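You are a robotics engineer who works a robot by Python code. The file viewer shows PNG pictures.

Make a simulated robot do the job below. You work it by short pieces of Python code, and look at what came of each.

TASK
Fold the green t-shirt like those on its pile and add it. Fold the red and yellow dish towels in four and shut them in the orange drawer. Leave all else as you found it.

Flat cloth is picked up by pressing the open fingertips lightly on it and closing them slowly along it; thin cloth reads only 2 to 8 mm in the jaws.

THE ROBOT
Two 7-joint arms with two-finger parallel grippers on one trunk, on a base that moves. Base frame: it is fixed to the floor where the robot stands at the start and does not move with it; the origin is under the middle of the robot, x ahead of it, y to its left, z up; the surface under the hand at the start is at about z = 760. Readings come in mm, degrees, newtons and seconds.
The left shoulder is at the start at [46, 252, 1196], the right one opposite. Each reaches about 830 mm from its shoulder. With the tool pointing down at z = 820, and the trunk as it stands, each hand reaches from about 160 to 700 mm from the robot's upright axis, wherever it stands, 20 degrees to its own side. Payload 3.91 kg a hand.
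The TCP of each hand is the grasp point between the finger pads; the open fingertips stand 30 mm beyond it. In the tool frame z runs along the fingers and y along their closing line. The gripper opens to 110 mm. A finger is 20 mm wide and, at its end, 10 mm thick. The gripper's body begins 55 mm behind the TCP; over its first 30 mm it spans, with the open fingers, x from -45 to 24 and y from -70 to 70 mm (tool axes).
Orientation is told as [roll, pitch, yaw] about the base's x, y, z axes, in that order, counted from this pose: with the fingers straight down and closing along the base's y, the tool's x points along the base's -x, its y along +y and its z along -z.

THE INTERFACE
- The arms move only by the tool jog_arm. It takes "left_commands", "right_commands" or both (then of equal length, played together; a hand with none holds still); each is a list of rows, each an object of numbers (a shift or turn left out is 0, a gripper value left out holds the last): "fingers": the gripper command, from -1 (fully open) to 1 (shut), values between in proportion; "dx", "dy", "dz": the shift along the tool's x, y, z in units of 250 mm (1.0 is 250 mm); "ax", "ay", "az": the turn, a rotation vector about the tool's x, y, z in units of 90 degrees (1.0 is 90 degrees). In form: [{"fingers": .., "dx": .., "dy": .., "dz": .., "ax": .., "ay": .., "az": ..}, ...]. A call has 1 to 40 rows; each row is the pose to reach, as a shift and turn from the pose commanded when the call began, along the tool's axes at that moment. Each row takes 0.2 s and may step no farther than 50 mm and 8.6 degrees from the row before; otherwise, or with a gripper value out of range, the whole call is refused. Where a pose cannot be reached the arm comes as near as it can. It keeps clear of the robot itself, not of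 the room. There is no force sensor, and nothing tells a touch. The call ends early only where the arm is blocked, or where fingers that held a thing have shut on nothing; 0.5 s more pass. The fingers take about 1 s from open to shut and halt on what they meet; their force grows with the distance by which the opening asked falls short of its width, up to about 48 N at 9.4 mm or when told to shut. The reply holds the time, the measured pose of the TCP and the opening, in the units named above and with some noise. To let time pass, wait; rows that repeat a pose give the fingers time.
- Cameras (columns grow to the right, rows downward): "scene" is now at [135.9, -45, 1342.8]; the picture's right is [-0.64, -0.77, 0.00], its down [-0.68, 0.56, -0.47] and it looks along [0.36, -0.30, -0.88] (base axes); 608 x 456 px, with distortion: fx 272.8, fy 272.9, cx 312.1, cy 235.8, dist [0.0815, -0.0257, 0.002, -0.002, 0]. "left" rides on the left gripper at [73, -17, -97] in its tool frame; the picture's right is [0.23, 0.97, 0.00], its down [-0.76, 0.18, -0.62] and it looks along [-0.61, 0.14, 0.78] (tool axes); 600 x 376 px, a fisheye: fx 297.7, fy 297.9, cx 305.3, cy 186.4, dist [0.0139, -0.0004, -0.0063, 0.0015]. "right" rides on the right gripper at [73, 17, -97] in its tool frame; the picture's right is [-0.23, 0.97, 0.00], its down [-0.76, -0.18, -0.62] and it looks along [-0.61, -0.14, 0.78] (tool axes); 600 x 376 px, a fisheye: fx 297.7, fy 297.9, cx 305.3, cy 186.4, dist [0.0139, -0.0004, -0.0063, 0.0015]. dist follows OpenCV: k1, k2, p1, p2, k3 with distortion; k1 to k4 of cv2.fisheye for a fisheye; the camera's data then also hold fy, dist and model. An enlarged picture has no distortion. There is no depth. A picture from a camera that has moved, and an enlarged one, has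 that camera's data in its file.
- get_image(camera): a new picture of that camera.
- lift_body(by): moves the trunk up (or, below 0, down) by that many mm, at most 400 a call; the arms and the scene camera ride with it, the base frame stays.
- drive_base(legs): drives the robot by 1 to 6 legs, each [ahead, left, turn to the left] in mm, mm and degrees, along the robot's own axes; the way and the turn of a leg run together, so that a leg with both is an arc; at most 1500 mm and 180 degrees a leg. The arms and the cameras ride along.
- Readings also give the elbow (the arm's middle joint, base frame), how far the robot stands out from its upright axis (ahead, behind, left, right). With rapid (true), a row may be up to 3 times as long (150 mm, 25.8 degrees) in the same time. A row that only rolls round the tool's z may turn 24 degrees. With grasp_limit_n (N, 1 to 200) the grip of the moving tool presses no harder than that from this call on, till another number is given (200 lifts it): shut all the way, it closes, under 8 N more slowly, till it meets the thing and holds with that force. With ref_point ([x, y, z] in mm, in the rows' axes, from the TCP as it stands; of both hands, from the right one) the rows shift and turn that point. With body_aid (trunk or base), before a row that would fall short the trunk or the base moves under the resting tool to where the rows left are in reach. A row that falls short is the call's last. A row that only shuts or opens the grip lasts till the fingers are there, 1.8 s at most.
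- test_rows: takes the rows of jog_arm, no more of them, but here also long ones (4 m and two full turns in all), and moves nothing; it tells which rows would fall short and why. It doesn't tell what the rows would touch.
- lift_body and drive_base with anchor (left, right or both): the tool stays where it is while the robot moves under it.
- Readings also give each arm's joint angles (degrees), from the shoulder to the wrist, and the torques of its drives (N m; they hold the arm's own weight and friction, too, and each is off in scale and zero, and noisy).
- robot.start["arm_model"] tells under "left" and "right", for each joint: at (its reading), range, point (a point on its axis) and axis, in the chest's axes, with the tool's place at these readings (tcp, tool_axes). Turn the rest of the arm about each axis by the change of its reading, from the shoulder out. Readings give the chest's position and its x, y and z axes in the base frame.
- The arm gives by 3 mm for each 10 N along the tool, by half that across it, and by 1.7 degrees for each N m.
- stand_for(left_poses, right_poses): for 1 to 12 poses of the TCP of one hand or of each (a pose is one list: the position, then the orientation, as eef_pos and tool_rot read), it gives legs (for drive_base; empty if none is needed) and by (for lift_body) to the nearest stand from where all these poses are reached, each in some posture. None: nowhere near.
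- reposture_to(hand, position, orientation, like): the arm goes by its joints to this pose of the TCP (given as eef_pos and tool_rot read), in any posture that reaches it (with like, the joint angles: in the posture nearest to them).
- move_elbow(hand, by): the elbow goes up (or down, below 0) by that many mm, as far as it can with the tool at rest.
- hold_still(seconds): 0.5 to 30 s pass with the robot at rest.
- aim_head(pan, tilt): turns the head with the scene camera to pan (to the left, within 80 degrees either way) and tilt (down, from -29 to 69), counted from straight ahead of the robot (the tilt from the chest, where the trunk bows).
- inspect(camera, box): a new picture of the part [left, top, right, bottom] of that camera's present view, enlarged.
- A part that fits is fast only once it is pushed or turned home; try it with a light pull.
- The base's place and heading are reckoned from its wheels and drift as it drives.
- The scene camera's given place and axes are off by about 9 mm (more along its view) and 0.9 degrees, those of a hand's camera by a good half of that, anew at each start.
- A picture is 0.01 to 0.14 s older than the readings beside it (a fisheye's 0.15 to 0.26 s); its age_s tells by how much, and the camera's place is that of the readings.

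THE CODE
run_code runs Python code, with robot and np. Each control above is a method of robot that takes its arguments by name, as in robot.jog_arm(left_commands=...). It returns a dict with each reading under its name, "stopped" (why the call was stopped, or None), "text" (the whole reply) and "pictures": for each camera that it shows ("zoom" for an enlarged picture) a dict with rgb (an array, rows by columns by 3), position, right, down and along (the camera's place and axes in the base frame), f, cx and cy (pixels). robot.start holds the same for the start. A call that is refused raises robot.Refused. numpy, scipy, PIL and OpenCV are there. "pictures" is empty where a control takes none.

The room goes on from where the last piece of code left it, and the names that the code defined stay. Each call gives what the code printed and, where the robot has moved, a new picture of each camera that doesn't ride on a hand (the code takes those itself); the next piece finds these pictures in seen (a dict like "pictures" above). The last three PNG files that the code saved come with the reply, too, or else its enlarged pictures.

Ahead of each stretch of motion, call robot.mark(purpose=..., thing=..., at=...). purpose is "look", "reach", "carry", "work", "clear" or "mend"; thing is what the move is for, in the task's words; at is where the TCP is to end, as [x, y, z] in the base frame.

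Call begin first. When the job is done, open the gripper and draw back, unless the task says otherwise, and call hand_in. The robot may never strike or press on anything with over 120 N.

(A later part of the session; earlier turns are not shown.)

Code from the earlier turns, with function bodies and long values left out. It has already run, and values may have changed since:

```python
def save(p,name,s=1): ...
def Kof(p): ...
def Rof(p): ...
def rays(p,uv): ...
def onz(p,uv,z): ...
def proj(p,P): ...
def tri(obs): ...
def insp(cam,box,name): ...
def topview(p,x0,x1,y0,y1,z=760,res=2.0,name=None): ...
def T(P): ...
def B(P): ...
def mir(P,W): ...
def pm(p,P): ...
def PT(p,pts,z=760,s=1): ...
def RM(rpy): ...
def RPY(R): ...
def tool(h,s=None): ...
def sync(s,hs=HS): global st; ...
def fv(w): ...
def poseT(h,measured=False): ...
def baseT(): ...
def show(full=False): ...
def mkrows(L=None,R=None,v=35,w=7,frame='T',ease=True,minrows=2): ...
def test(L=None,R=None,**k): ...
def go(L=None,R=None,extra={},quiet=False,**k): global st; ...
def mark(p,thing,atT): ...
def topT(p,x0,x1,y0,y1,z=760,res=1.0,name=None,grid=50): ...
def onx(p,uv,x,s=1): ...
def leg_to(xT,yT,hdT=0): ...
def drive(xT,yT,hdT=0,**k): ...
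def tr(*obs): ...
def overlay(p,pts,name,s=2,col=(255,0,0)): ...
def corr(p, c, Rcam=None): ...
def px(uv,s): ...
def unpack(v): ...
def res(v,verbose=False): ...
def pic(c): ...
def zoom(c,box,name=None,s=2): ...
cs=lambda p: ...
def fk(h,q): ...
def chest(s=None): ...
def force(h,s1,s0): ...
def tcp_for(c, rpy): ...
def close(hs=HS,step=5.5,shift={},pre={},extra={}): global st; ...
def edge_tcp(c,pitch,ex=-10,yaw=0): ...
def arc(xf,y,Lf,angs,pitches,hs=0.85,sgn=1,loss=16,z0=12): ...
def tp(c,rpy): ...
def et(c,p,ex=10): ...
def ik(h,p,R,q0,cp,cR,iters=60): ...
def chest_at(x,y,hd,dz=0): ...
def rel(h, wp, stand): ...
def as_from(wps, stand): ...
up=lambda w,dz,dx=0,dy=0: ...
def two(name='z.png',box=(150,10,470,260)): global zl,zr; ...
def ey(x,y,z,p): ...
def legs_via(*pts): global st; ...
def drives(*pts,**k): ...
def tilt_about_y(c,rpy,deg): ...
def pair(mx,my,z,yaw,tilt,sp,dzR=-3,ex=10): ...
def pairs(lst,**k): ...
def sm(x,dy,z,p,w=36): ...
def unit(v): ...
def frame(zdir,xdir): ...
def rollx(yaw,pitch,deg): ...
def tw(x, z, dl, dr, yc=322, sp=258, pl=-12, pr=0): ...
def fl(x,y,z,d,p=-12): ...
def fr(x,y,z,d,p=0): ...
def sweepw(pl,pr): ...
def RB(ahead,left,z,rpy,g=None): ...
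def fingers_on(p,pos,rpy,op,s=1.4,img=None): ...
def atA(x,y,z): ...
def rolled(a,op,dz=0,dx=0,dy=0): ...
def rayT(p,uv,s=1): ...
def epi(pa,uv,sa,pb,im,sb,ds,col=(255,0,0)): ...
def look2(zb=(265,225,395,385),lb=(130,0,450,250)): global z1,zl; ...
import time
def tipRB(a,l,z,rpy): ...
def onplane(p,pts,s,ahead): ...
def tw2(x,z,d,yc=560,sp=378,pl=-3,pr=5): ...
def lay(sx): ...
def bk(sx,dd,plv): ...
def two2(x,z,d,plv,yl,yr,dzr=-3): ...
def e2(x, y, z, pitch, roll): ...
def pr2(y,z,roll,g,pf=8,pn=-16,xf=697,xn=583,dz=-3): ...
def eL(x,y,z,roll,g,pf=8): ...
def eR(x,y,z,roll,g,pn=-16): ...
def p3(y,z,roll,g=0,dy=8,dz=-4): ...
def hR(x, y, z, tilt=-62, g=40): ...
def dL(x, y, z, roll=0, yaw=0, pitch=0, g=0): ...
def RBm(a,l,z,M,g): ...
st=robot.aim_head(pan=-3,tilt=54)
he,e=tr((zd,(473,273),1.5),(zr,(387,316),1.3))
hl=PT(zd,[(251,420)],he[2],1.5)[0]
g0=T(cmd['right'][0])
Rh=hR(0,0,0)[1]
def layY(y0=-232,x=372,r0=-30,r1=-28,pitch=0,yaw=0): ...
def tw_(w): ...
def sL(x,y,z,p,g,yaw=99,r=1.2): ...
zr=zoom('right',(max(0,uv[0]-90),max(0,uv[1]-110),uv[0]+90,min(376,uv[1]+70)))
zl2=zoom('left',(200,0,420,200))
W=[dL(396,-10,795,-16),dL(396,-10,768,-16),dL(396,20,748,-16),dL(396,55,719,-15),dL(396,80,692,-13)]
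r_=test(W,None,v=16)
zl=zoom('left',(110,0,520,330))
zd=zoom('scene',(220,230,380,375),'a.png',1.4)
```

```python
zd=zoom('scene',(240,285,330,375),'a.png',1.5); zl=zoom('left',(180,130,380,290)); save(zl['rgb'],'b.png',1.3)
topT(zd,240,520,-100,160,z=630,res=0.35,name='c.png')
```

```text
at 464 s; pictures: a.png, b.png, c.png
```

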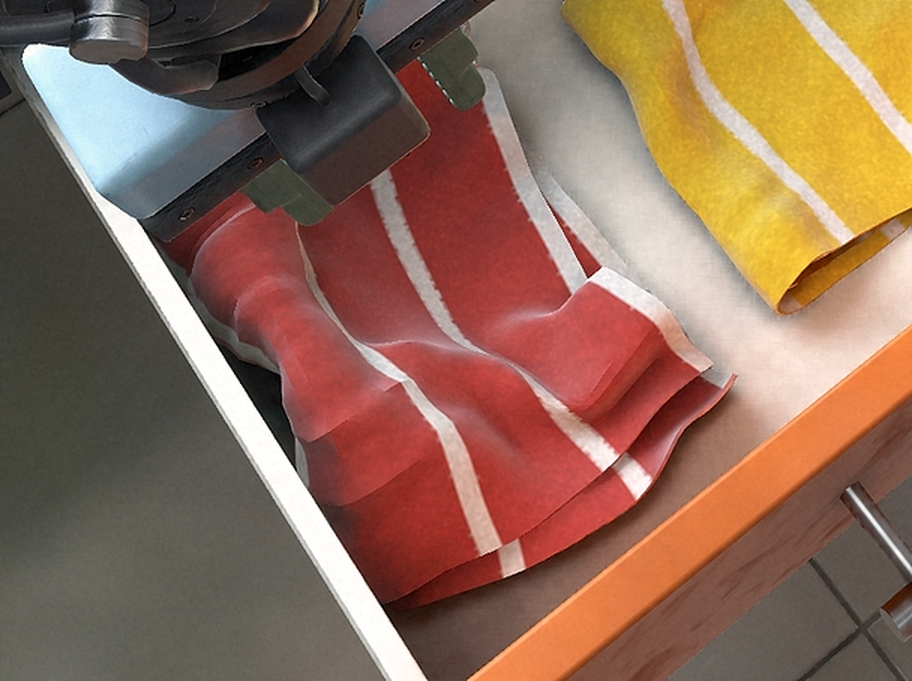

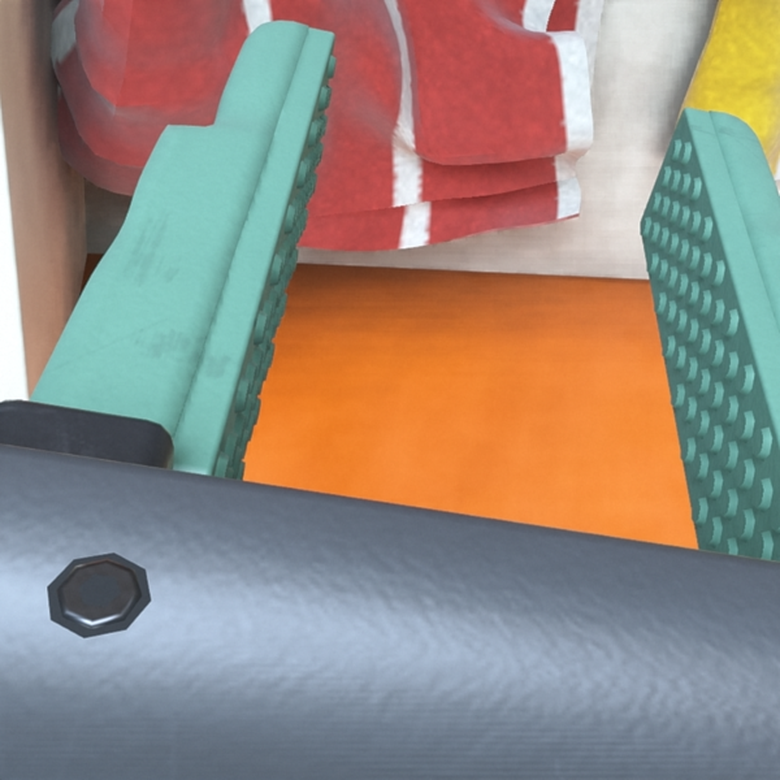

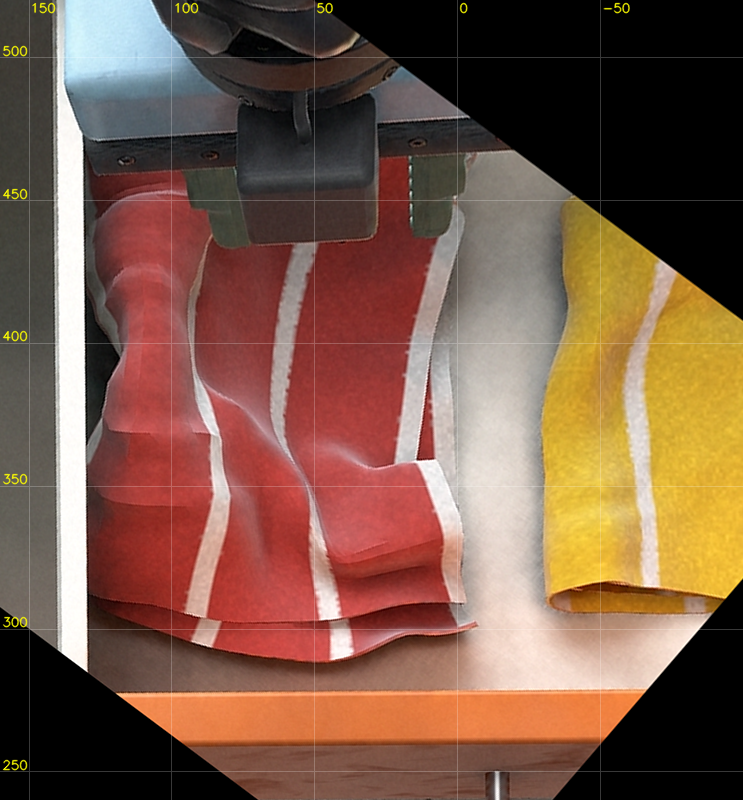

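```python
print('pleat',tr((zd,(604,267),1.5),(zl,(578,32),1.3)),tr((zd,(668,318),1.5),(zl,(590,148),1.3)))
W1=[dL(388,44,680,-3,0,0,26),dL(386,42,640,0,0,0,24),dL(386,42,625,0,0,0,24)]
W2=[dL(386,21,625,0,0,0,24),dL(384,21,633,0,0,2,22),dL(345,18,632,0,0,10,22),dL(302,14,631,0,0,18,22),dL(310,16,660,0,0,18,22),dL(350,30,745,-4,0,6,22)]
for w in W1+W2:
    c=w[0]+w[1]@[73,-17,-97]; n=min((w[0]+w[1]@[-45,0,-55])[0],(w[0]+w[1]@[-45,0,-85])[0]); print(np.round(w[0]),'cam',np.round(c),'near side',np.round(w[0]+w[1]@[-45,0,-55]),'left side',np.round(w[0]+w[1]@[0,-70,-55]))
r_=test(W1+W2,None,v=18)
```

```text
pleat (array([354.7,  11.3, 642.4]), [1.6, 1.6]) (array([325.7,   3.7, 650.7]), [0.4, 0.4])
[388.  46. 710.] cam [461.  68. 806.] near side [343.  48. 765.] left side [388. 118. 761.]
[386.  42. 670.] cam [459.  59. 767.] near side [341.  42. 725.] left side [386. 112. 725.]
[386.  42. 655.] cam [459.  59. 752.] near side [341.  42. 710.] left side [386. 112. 710.]
[386.  21. 655.] cam [459.  38. 752.] near side [341.  21. 710.] left side [386.  91. 710.]
[385.  21. 663.] cam [461.  38. 757.] near side [342.  21. 720.] left side [387.  91. 718.]
[350.  18. 662.] cam [439.  35. 744.] near side [315.  18. 724.] left side [360.  88. 716.]
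[311.  14. 660.] cam [411.  31. 729.] near side [285.  14. 726.] left side [328.  84. 712.]
[319.  16. 689.] cam [419.  33. 758.] near side [293.  16. 755.] left side [336.  86. 741.]
[353.  32. 775.] cam [436.  55. 862.] near side [314.  36. 834.] left side [359. 106. 824.]
23 rows: every row is in reach
at 464 s; pictures: scene
```

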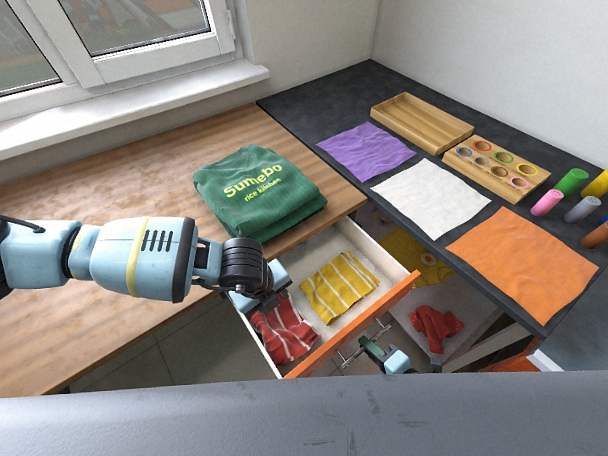

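```python
mark('work','red dish towel',W2[3][0])
s0=st
go(W1,None,v=22); print(force('left',st,s0))
go(W2,None,v=14,w=5)
zl=zoom('left',(110,0,520,330)); save(zl['rgb'],'b.png',1.3)
zd=zoom('scene',(220,230,380,375),'a.png',1.4)
```

```text
l T [385.9  42.4 656. ] [  0.    0.  179.9] err [-0.1  0.4  1. ] w 23.7 elb [ 447.4  285.9 1025. ]
r T [192.5 -68.3 675.8] [-62.3   0.3  90.3] err [4.1 0.3 0.7] w 11.5 elb [-147.5 -232.8  962. ]
base (array([  8.3, 237.6]), np.float64(-34.400000000000006)) chest [  32.4  221.3 1199.6] clock 466.6 stopped None
[0.3 0.1 4.2]
l T [353.7  32.5 774.6] [  3.8  -6.1 179.7] err [ 0.6  0.5 -0.2] w 20.6 elb [ 485.   307.  1079.9]
r T [192.4 -68.4 675.8] [-62.3   0.2  90.3] err [4.1 0.3 0.7] w 11.5 elb [-147.5 -232.8  962. ]
base (array([  8.3, 237.6]), np.float64(-34.400000000000006)) chest [  32.5  221.1 1199.5] clock 470.6 stopped None
at 471 s; pictures: scene, b.png, a.png
```

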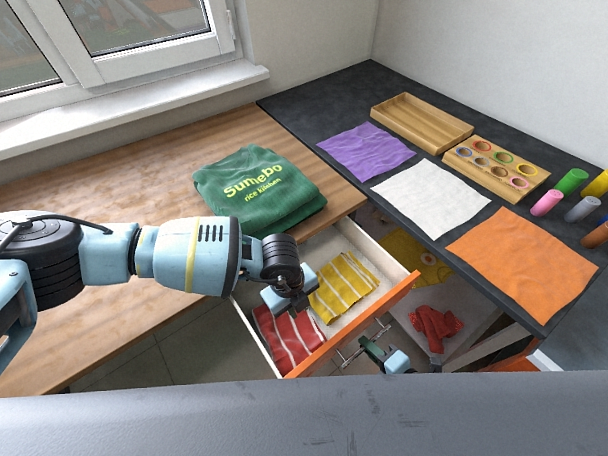

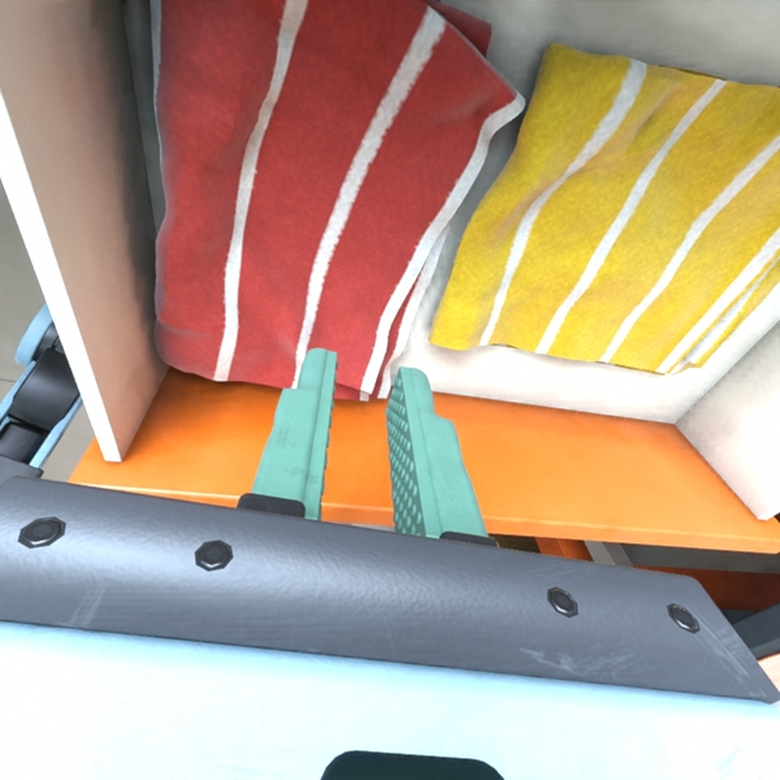

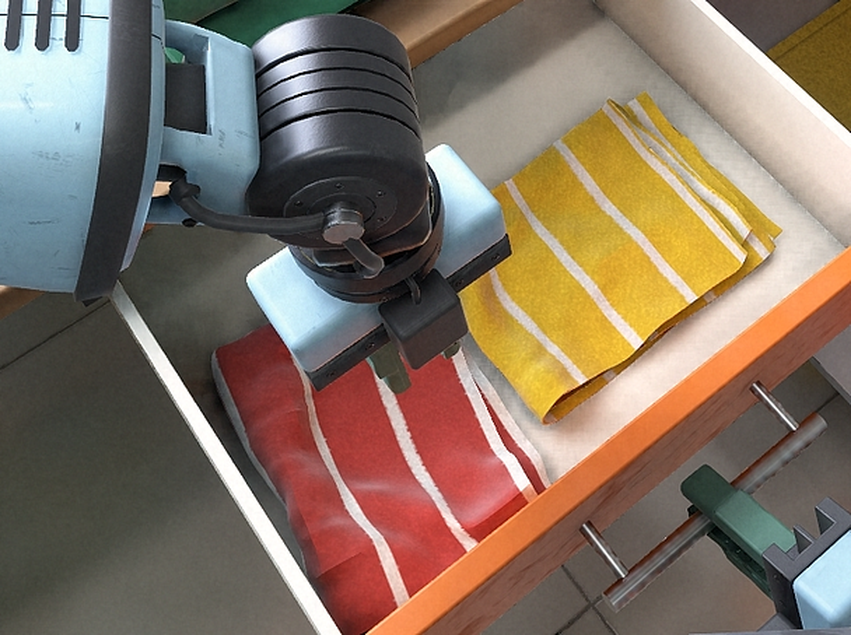

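```python
zl=zoom('left',(200,120,350,240)); save(zl['rgb'],'c.png',1.2); zl1=zoom('left',(170,0,470,240)); save(zl1['rgb'],'b.png',1.3)
zd=zoom('scene',(240,285,340,378),'a.png',1.4)
```

```text
at 471 s; pictures: c.png, b.png, a.png
```

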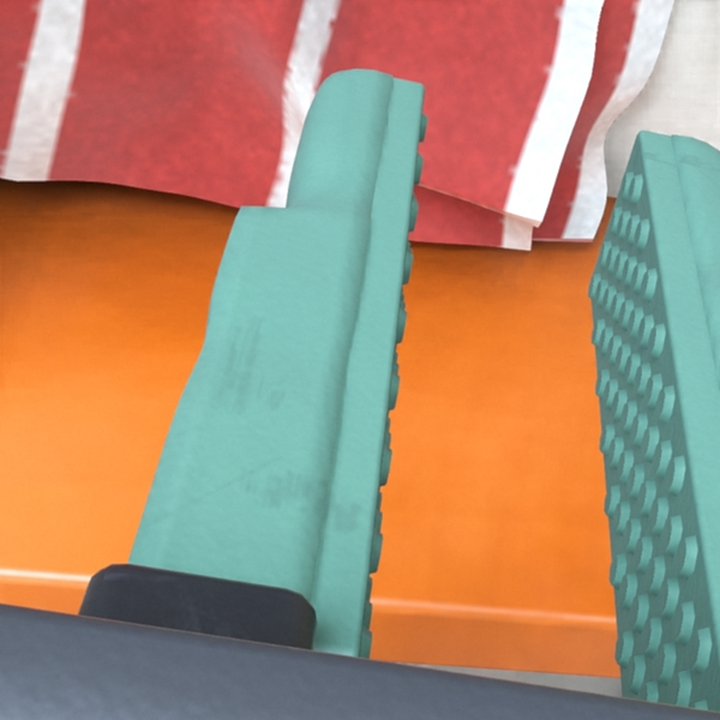

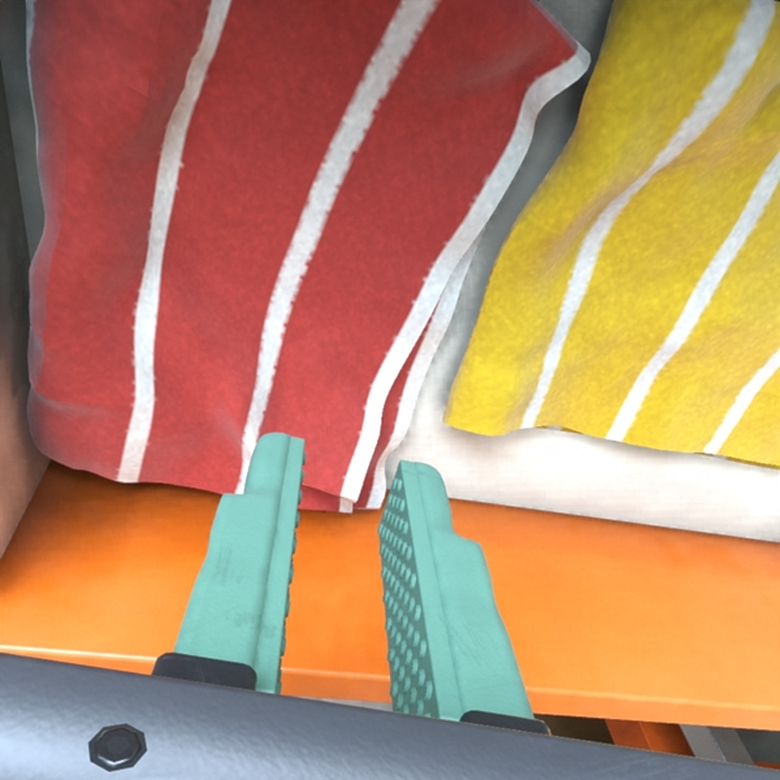

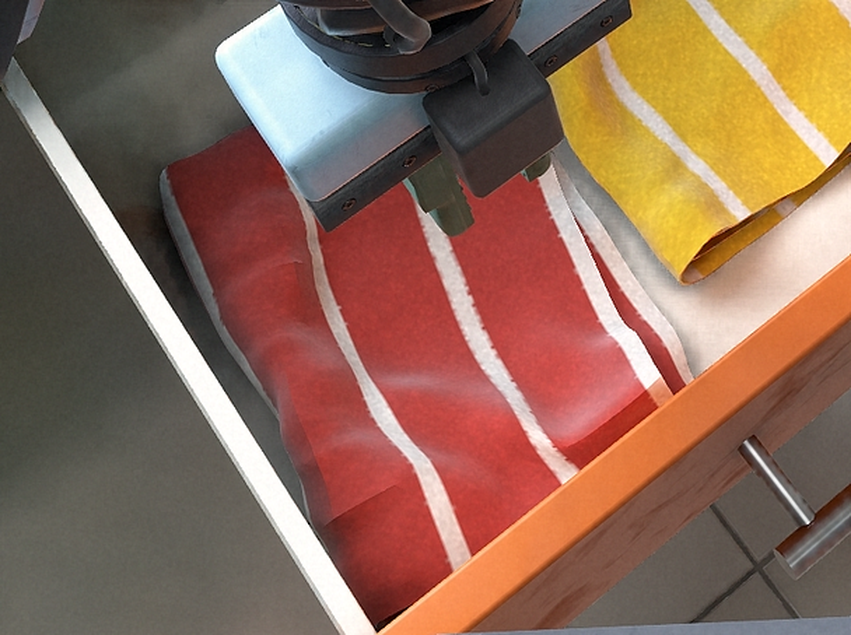

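```python
W=[dL(375,90,840,-6,0,3,40),dL(450,260,930,-5,-10,-5,70)]
r_=test(W,None,v=40)
mark('clear','red dish towel',W[-1][0])
go(W,None,v=40)
zd=zoom('scene',(225,215,410,378),'b.png',1.5); topT(zd,240,560,-300,160,z=628,res=0.5,name='a.png')
```

```text
10 rows: every row is in reach
l T [448.  263.2 960.5] [  4.7   5.  170.5] err [0.2 0.2 0.7] w 70.7 elb [ 481.9  582.2 1200.9]
r T [192.3 -68.4 675.8] [-62.4   0.2  90.3] err [4.  0.3 0.7] w 11.5 elb [-147.5 -233.1  960.9]
base (array([  8.3, 237.6]), np.float64(-34.400000000000006)) chest [  32.6  220.8 1199.1] clock 473.2 stopped None
at 473 s; pictures: scene, b.png, a.png
```

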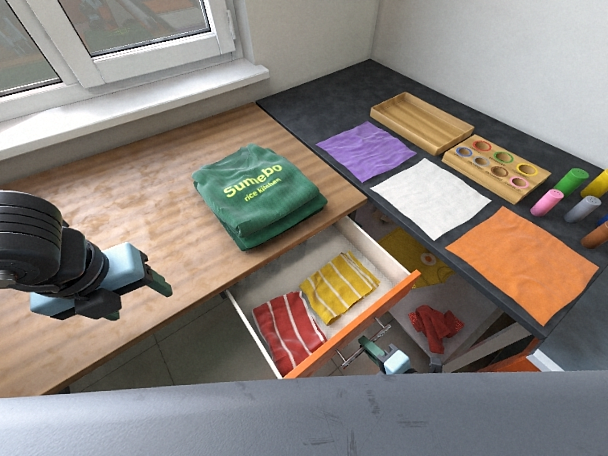

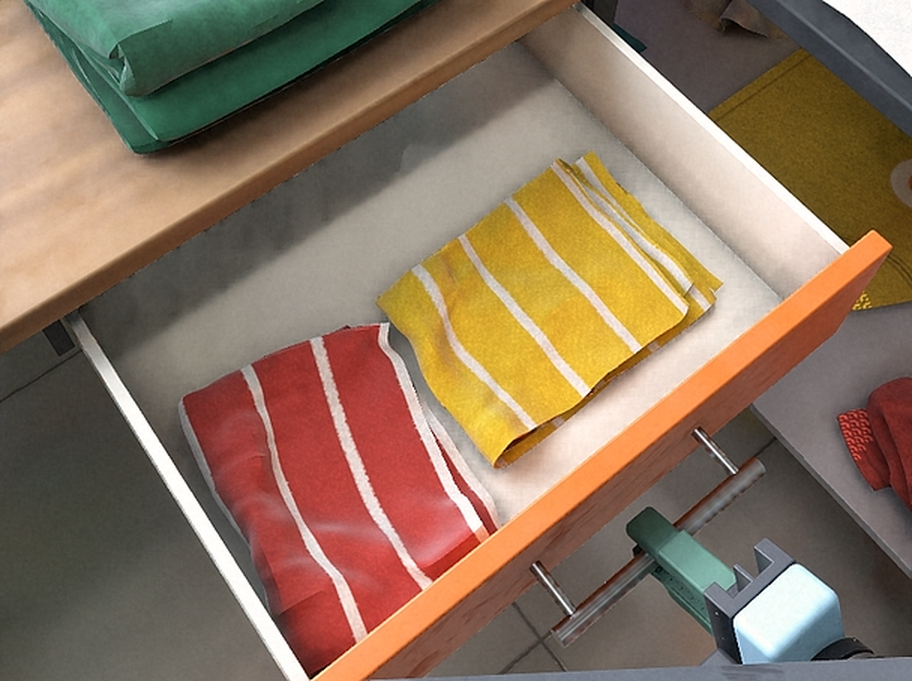

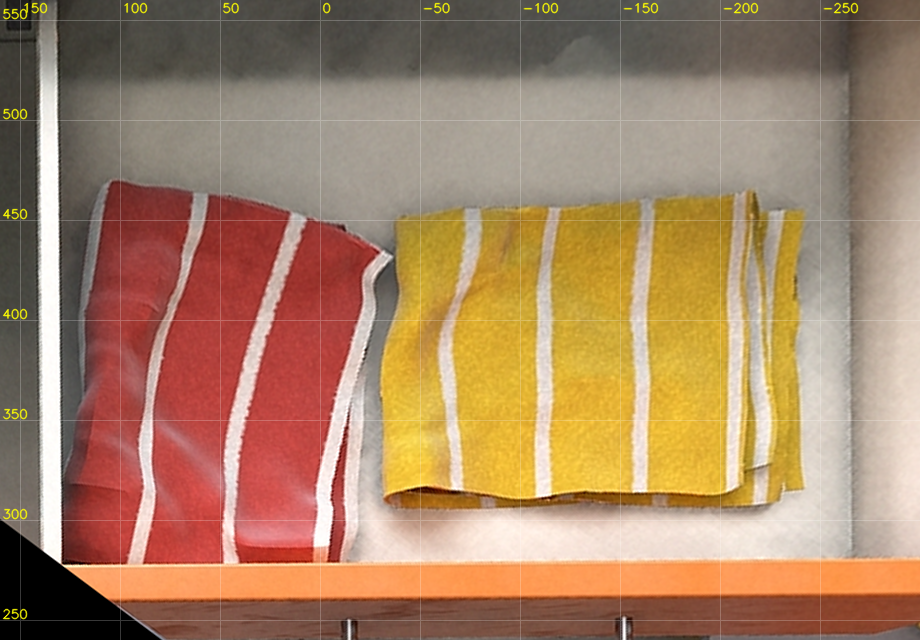

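```python
mark('work','orange drawer',g0+[6,0,1])
s0=st
go(None,[(g0+[-22,-0.2,1.3],Rh,0)],v=20)
go(None,[(g0+[8,0,1.5],Rh,0)],v=7)
print(g0)
zd=zoom('scene',(210,200,410,350),'a.png',1.4); zr=zoom('right',(100,0,500,330)); save(zr['rgb'],'b.png',1.2)
```

```text
l T [446.4 262.8 961. ] [  4.7   5.1 170.5] err [-1.4 -0.2  1.2] w 70.7 elb [ 482.1  580.9 1201.2]
r T [434.8 -67.4 676.2] [-61.9   0.3  90.4] err [-6.5 -0.2  0.8] w 11.5 elb [  35.1 -171.7  939.9]
base (array([  8.3, 237.6]), np.float64(-34.400000000000006)) chest [  30.6  221.4 1199.9] clock 476.6 stopped None
l T [445.6 262.8 961.1] [  4.6   5.1 170.5] err [-2.3 -0.2  1.3] w 70.7 elb [ 482.1  580.9 1201.2]
r T [460.2 -67.3 676.2] [-61.7   0.3  90.4] err [-11.1  -0.3   0.6] w 11.5 elb [  57.8 -156.9  943.1]
base (array([  8.2, 237.6]), np.float64(-34.400000000000006)) chest [  29.6  221.1 1199.4] clock 478.1 stopped None
[463.3 -67.  674.1]
at 478 s; pictures: scene, a.png, b.png
```

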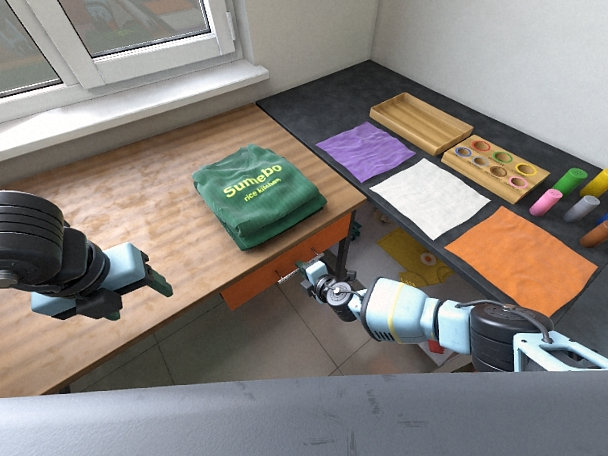

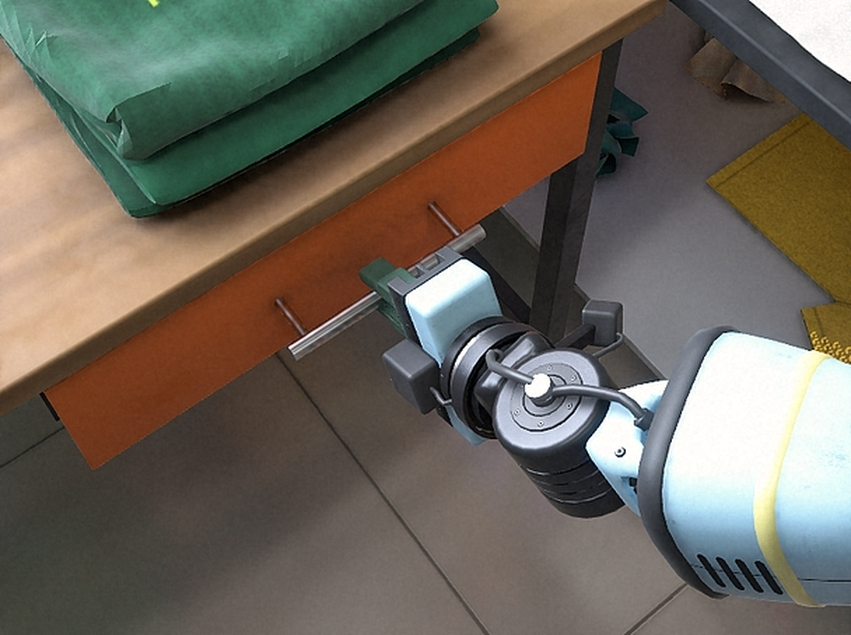

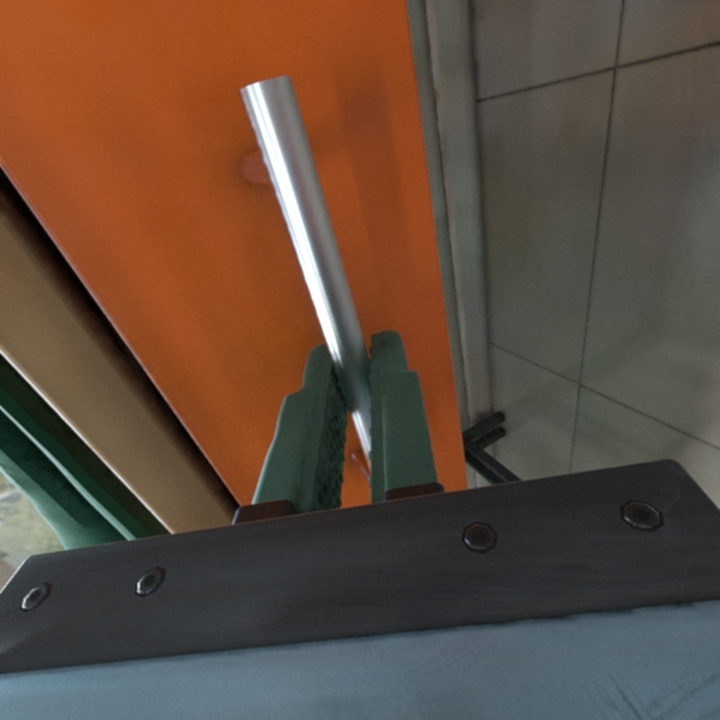

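```python
print('bar ends now',PT(zd,[(480,231),(296,353)],675.4,1.4))
zt=Rh[:,2]
W=[(g0+[0,0,1.5],Rh,0),(g0+[-1,0,1.5],Rh,42),(g0-zt*70,Rh,60),(np.array([290,-120,830.]),rollx(80,0,-45),90)]
mark('clear','orange drawer',W[-1][0])
go(None,W[:2],v=12,quiet=True)
go([(None,None,90),(None,None,100)],W[2:],v=32)
p=pic('scene'); zd=zoom('scene',(170,130,410,330),'a.png',1.6); zr=zoom('right',(100,0,500,330)); save(zr['rgb'],'b.png',1.2)
```

```text
bar ends now [[ 470.9 -145.2  675.4]
 [ 468.6    9.4  675.4]]
l T [447.2 262.3 960.5] [  4.7   5.  170.5] err [-0.7 -0.7  0.7] w 100.6 elb [ 482.1  580.9 1201.2]
r T [ 289.3 -120.6  830. ] [-44.3  -7.2  83. ] err [-0.7 -0.6  0. ] w 90.6 elb [ -57.8 -310.4 1084. ]
base (array([  8.3, 237.6]), np.float64(-34.400000000000006)) chest [  31.9  221.2 1199.5] clock 481.6 stopped None
at 482 s; pictures: scene, a.png, b.png
```

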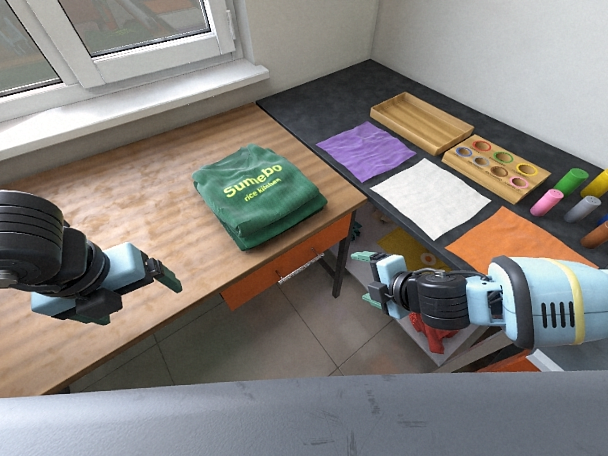

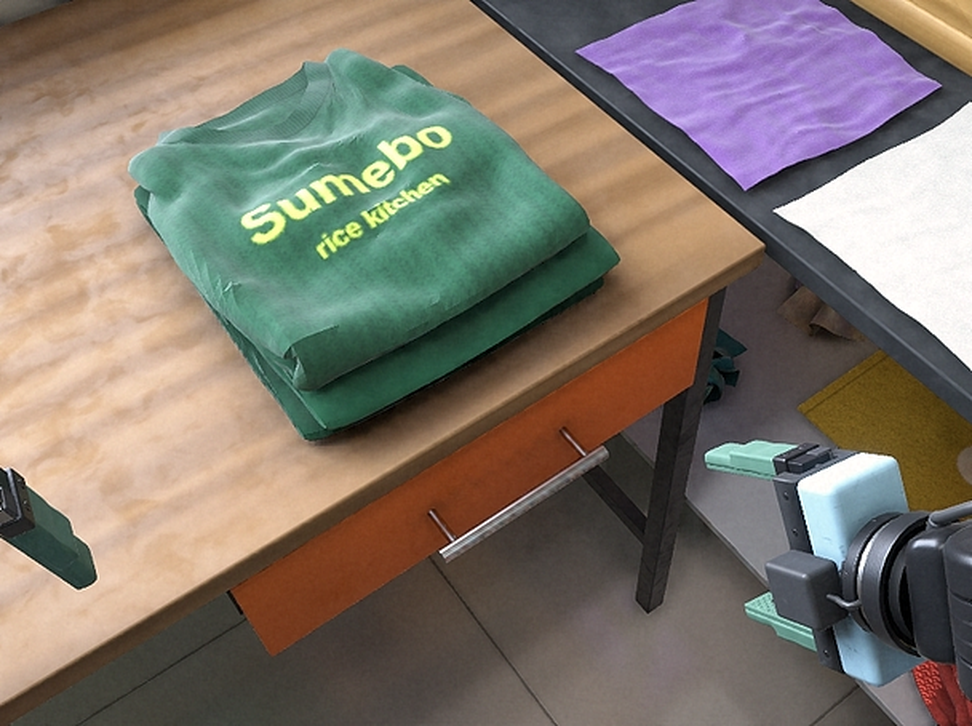

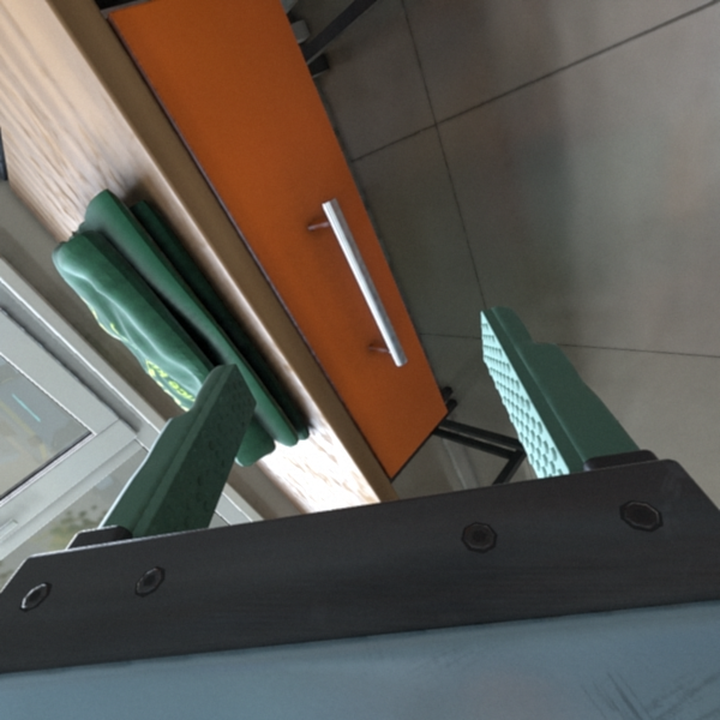

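```python
print('bar ends now',PT(zd,[(603,452),(445,555)],675.4,1.6),'at first',he,hl)
```

```text
bar ends now [[ 471.7 -144.3  675.4]
 [ 470.6    9.6  675.4]] at first [ 471.8 -146.   675.4] [469.7  10.8 675.4]
at 482 s; pictures: none, as the robot has not moved
```

Request:
hand_in()

```text
Handed in.
```

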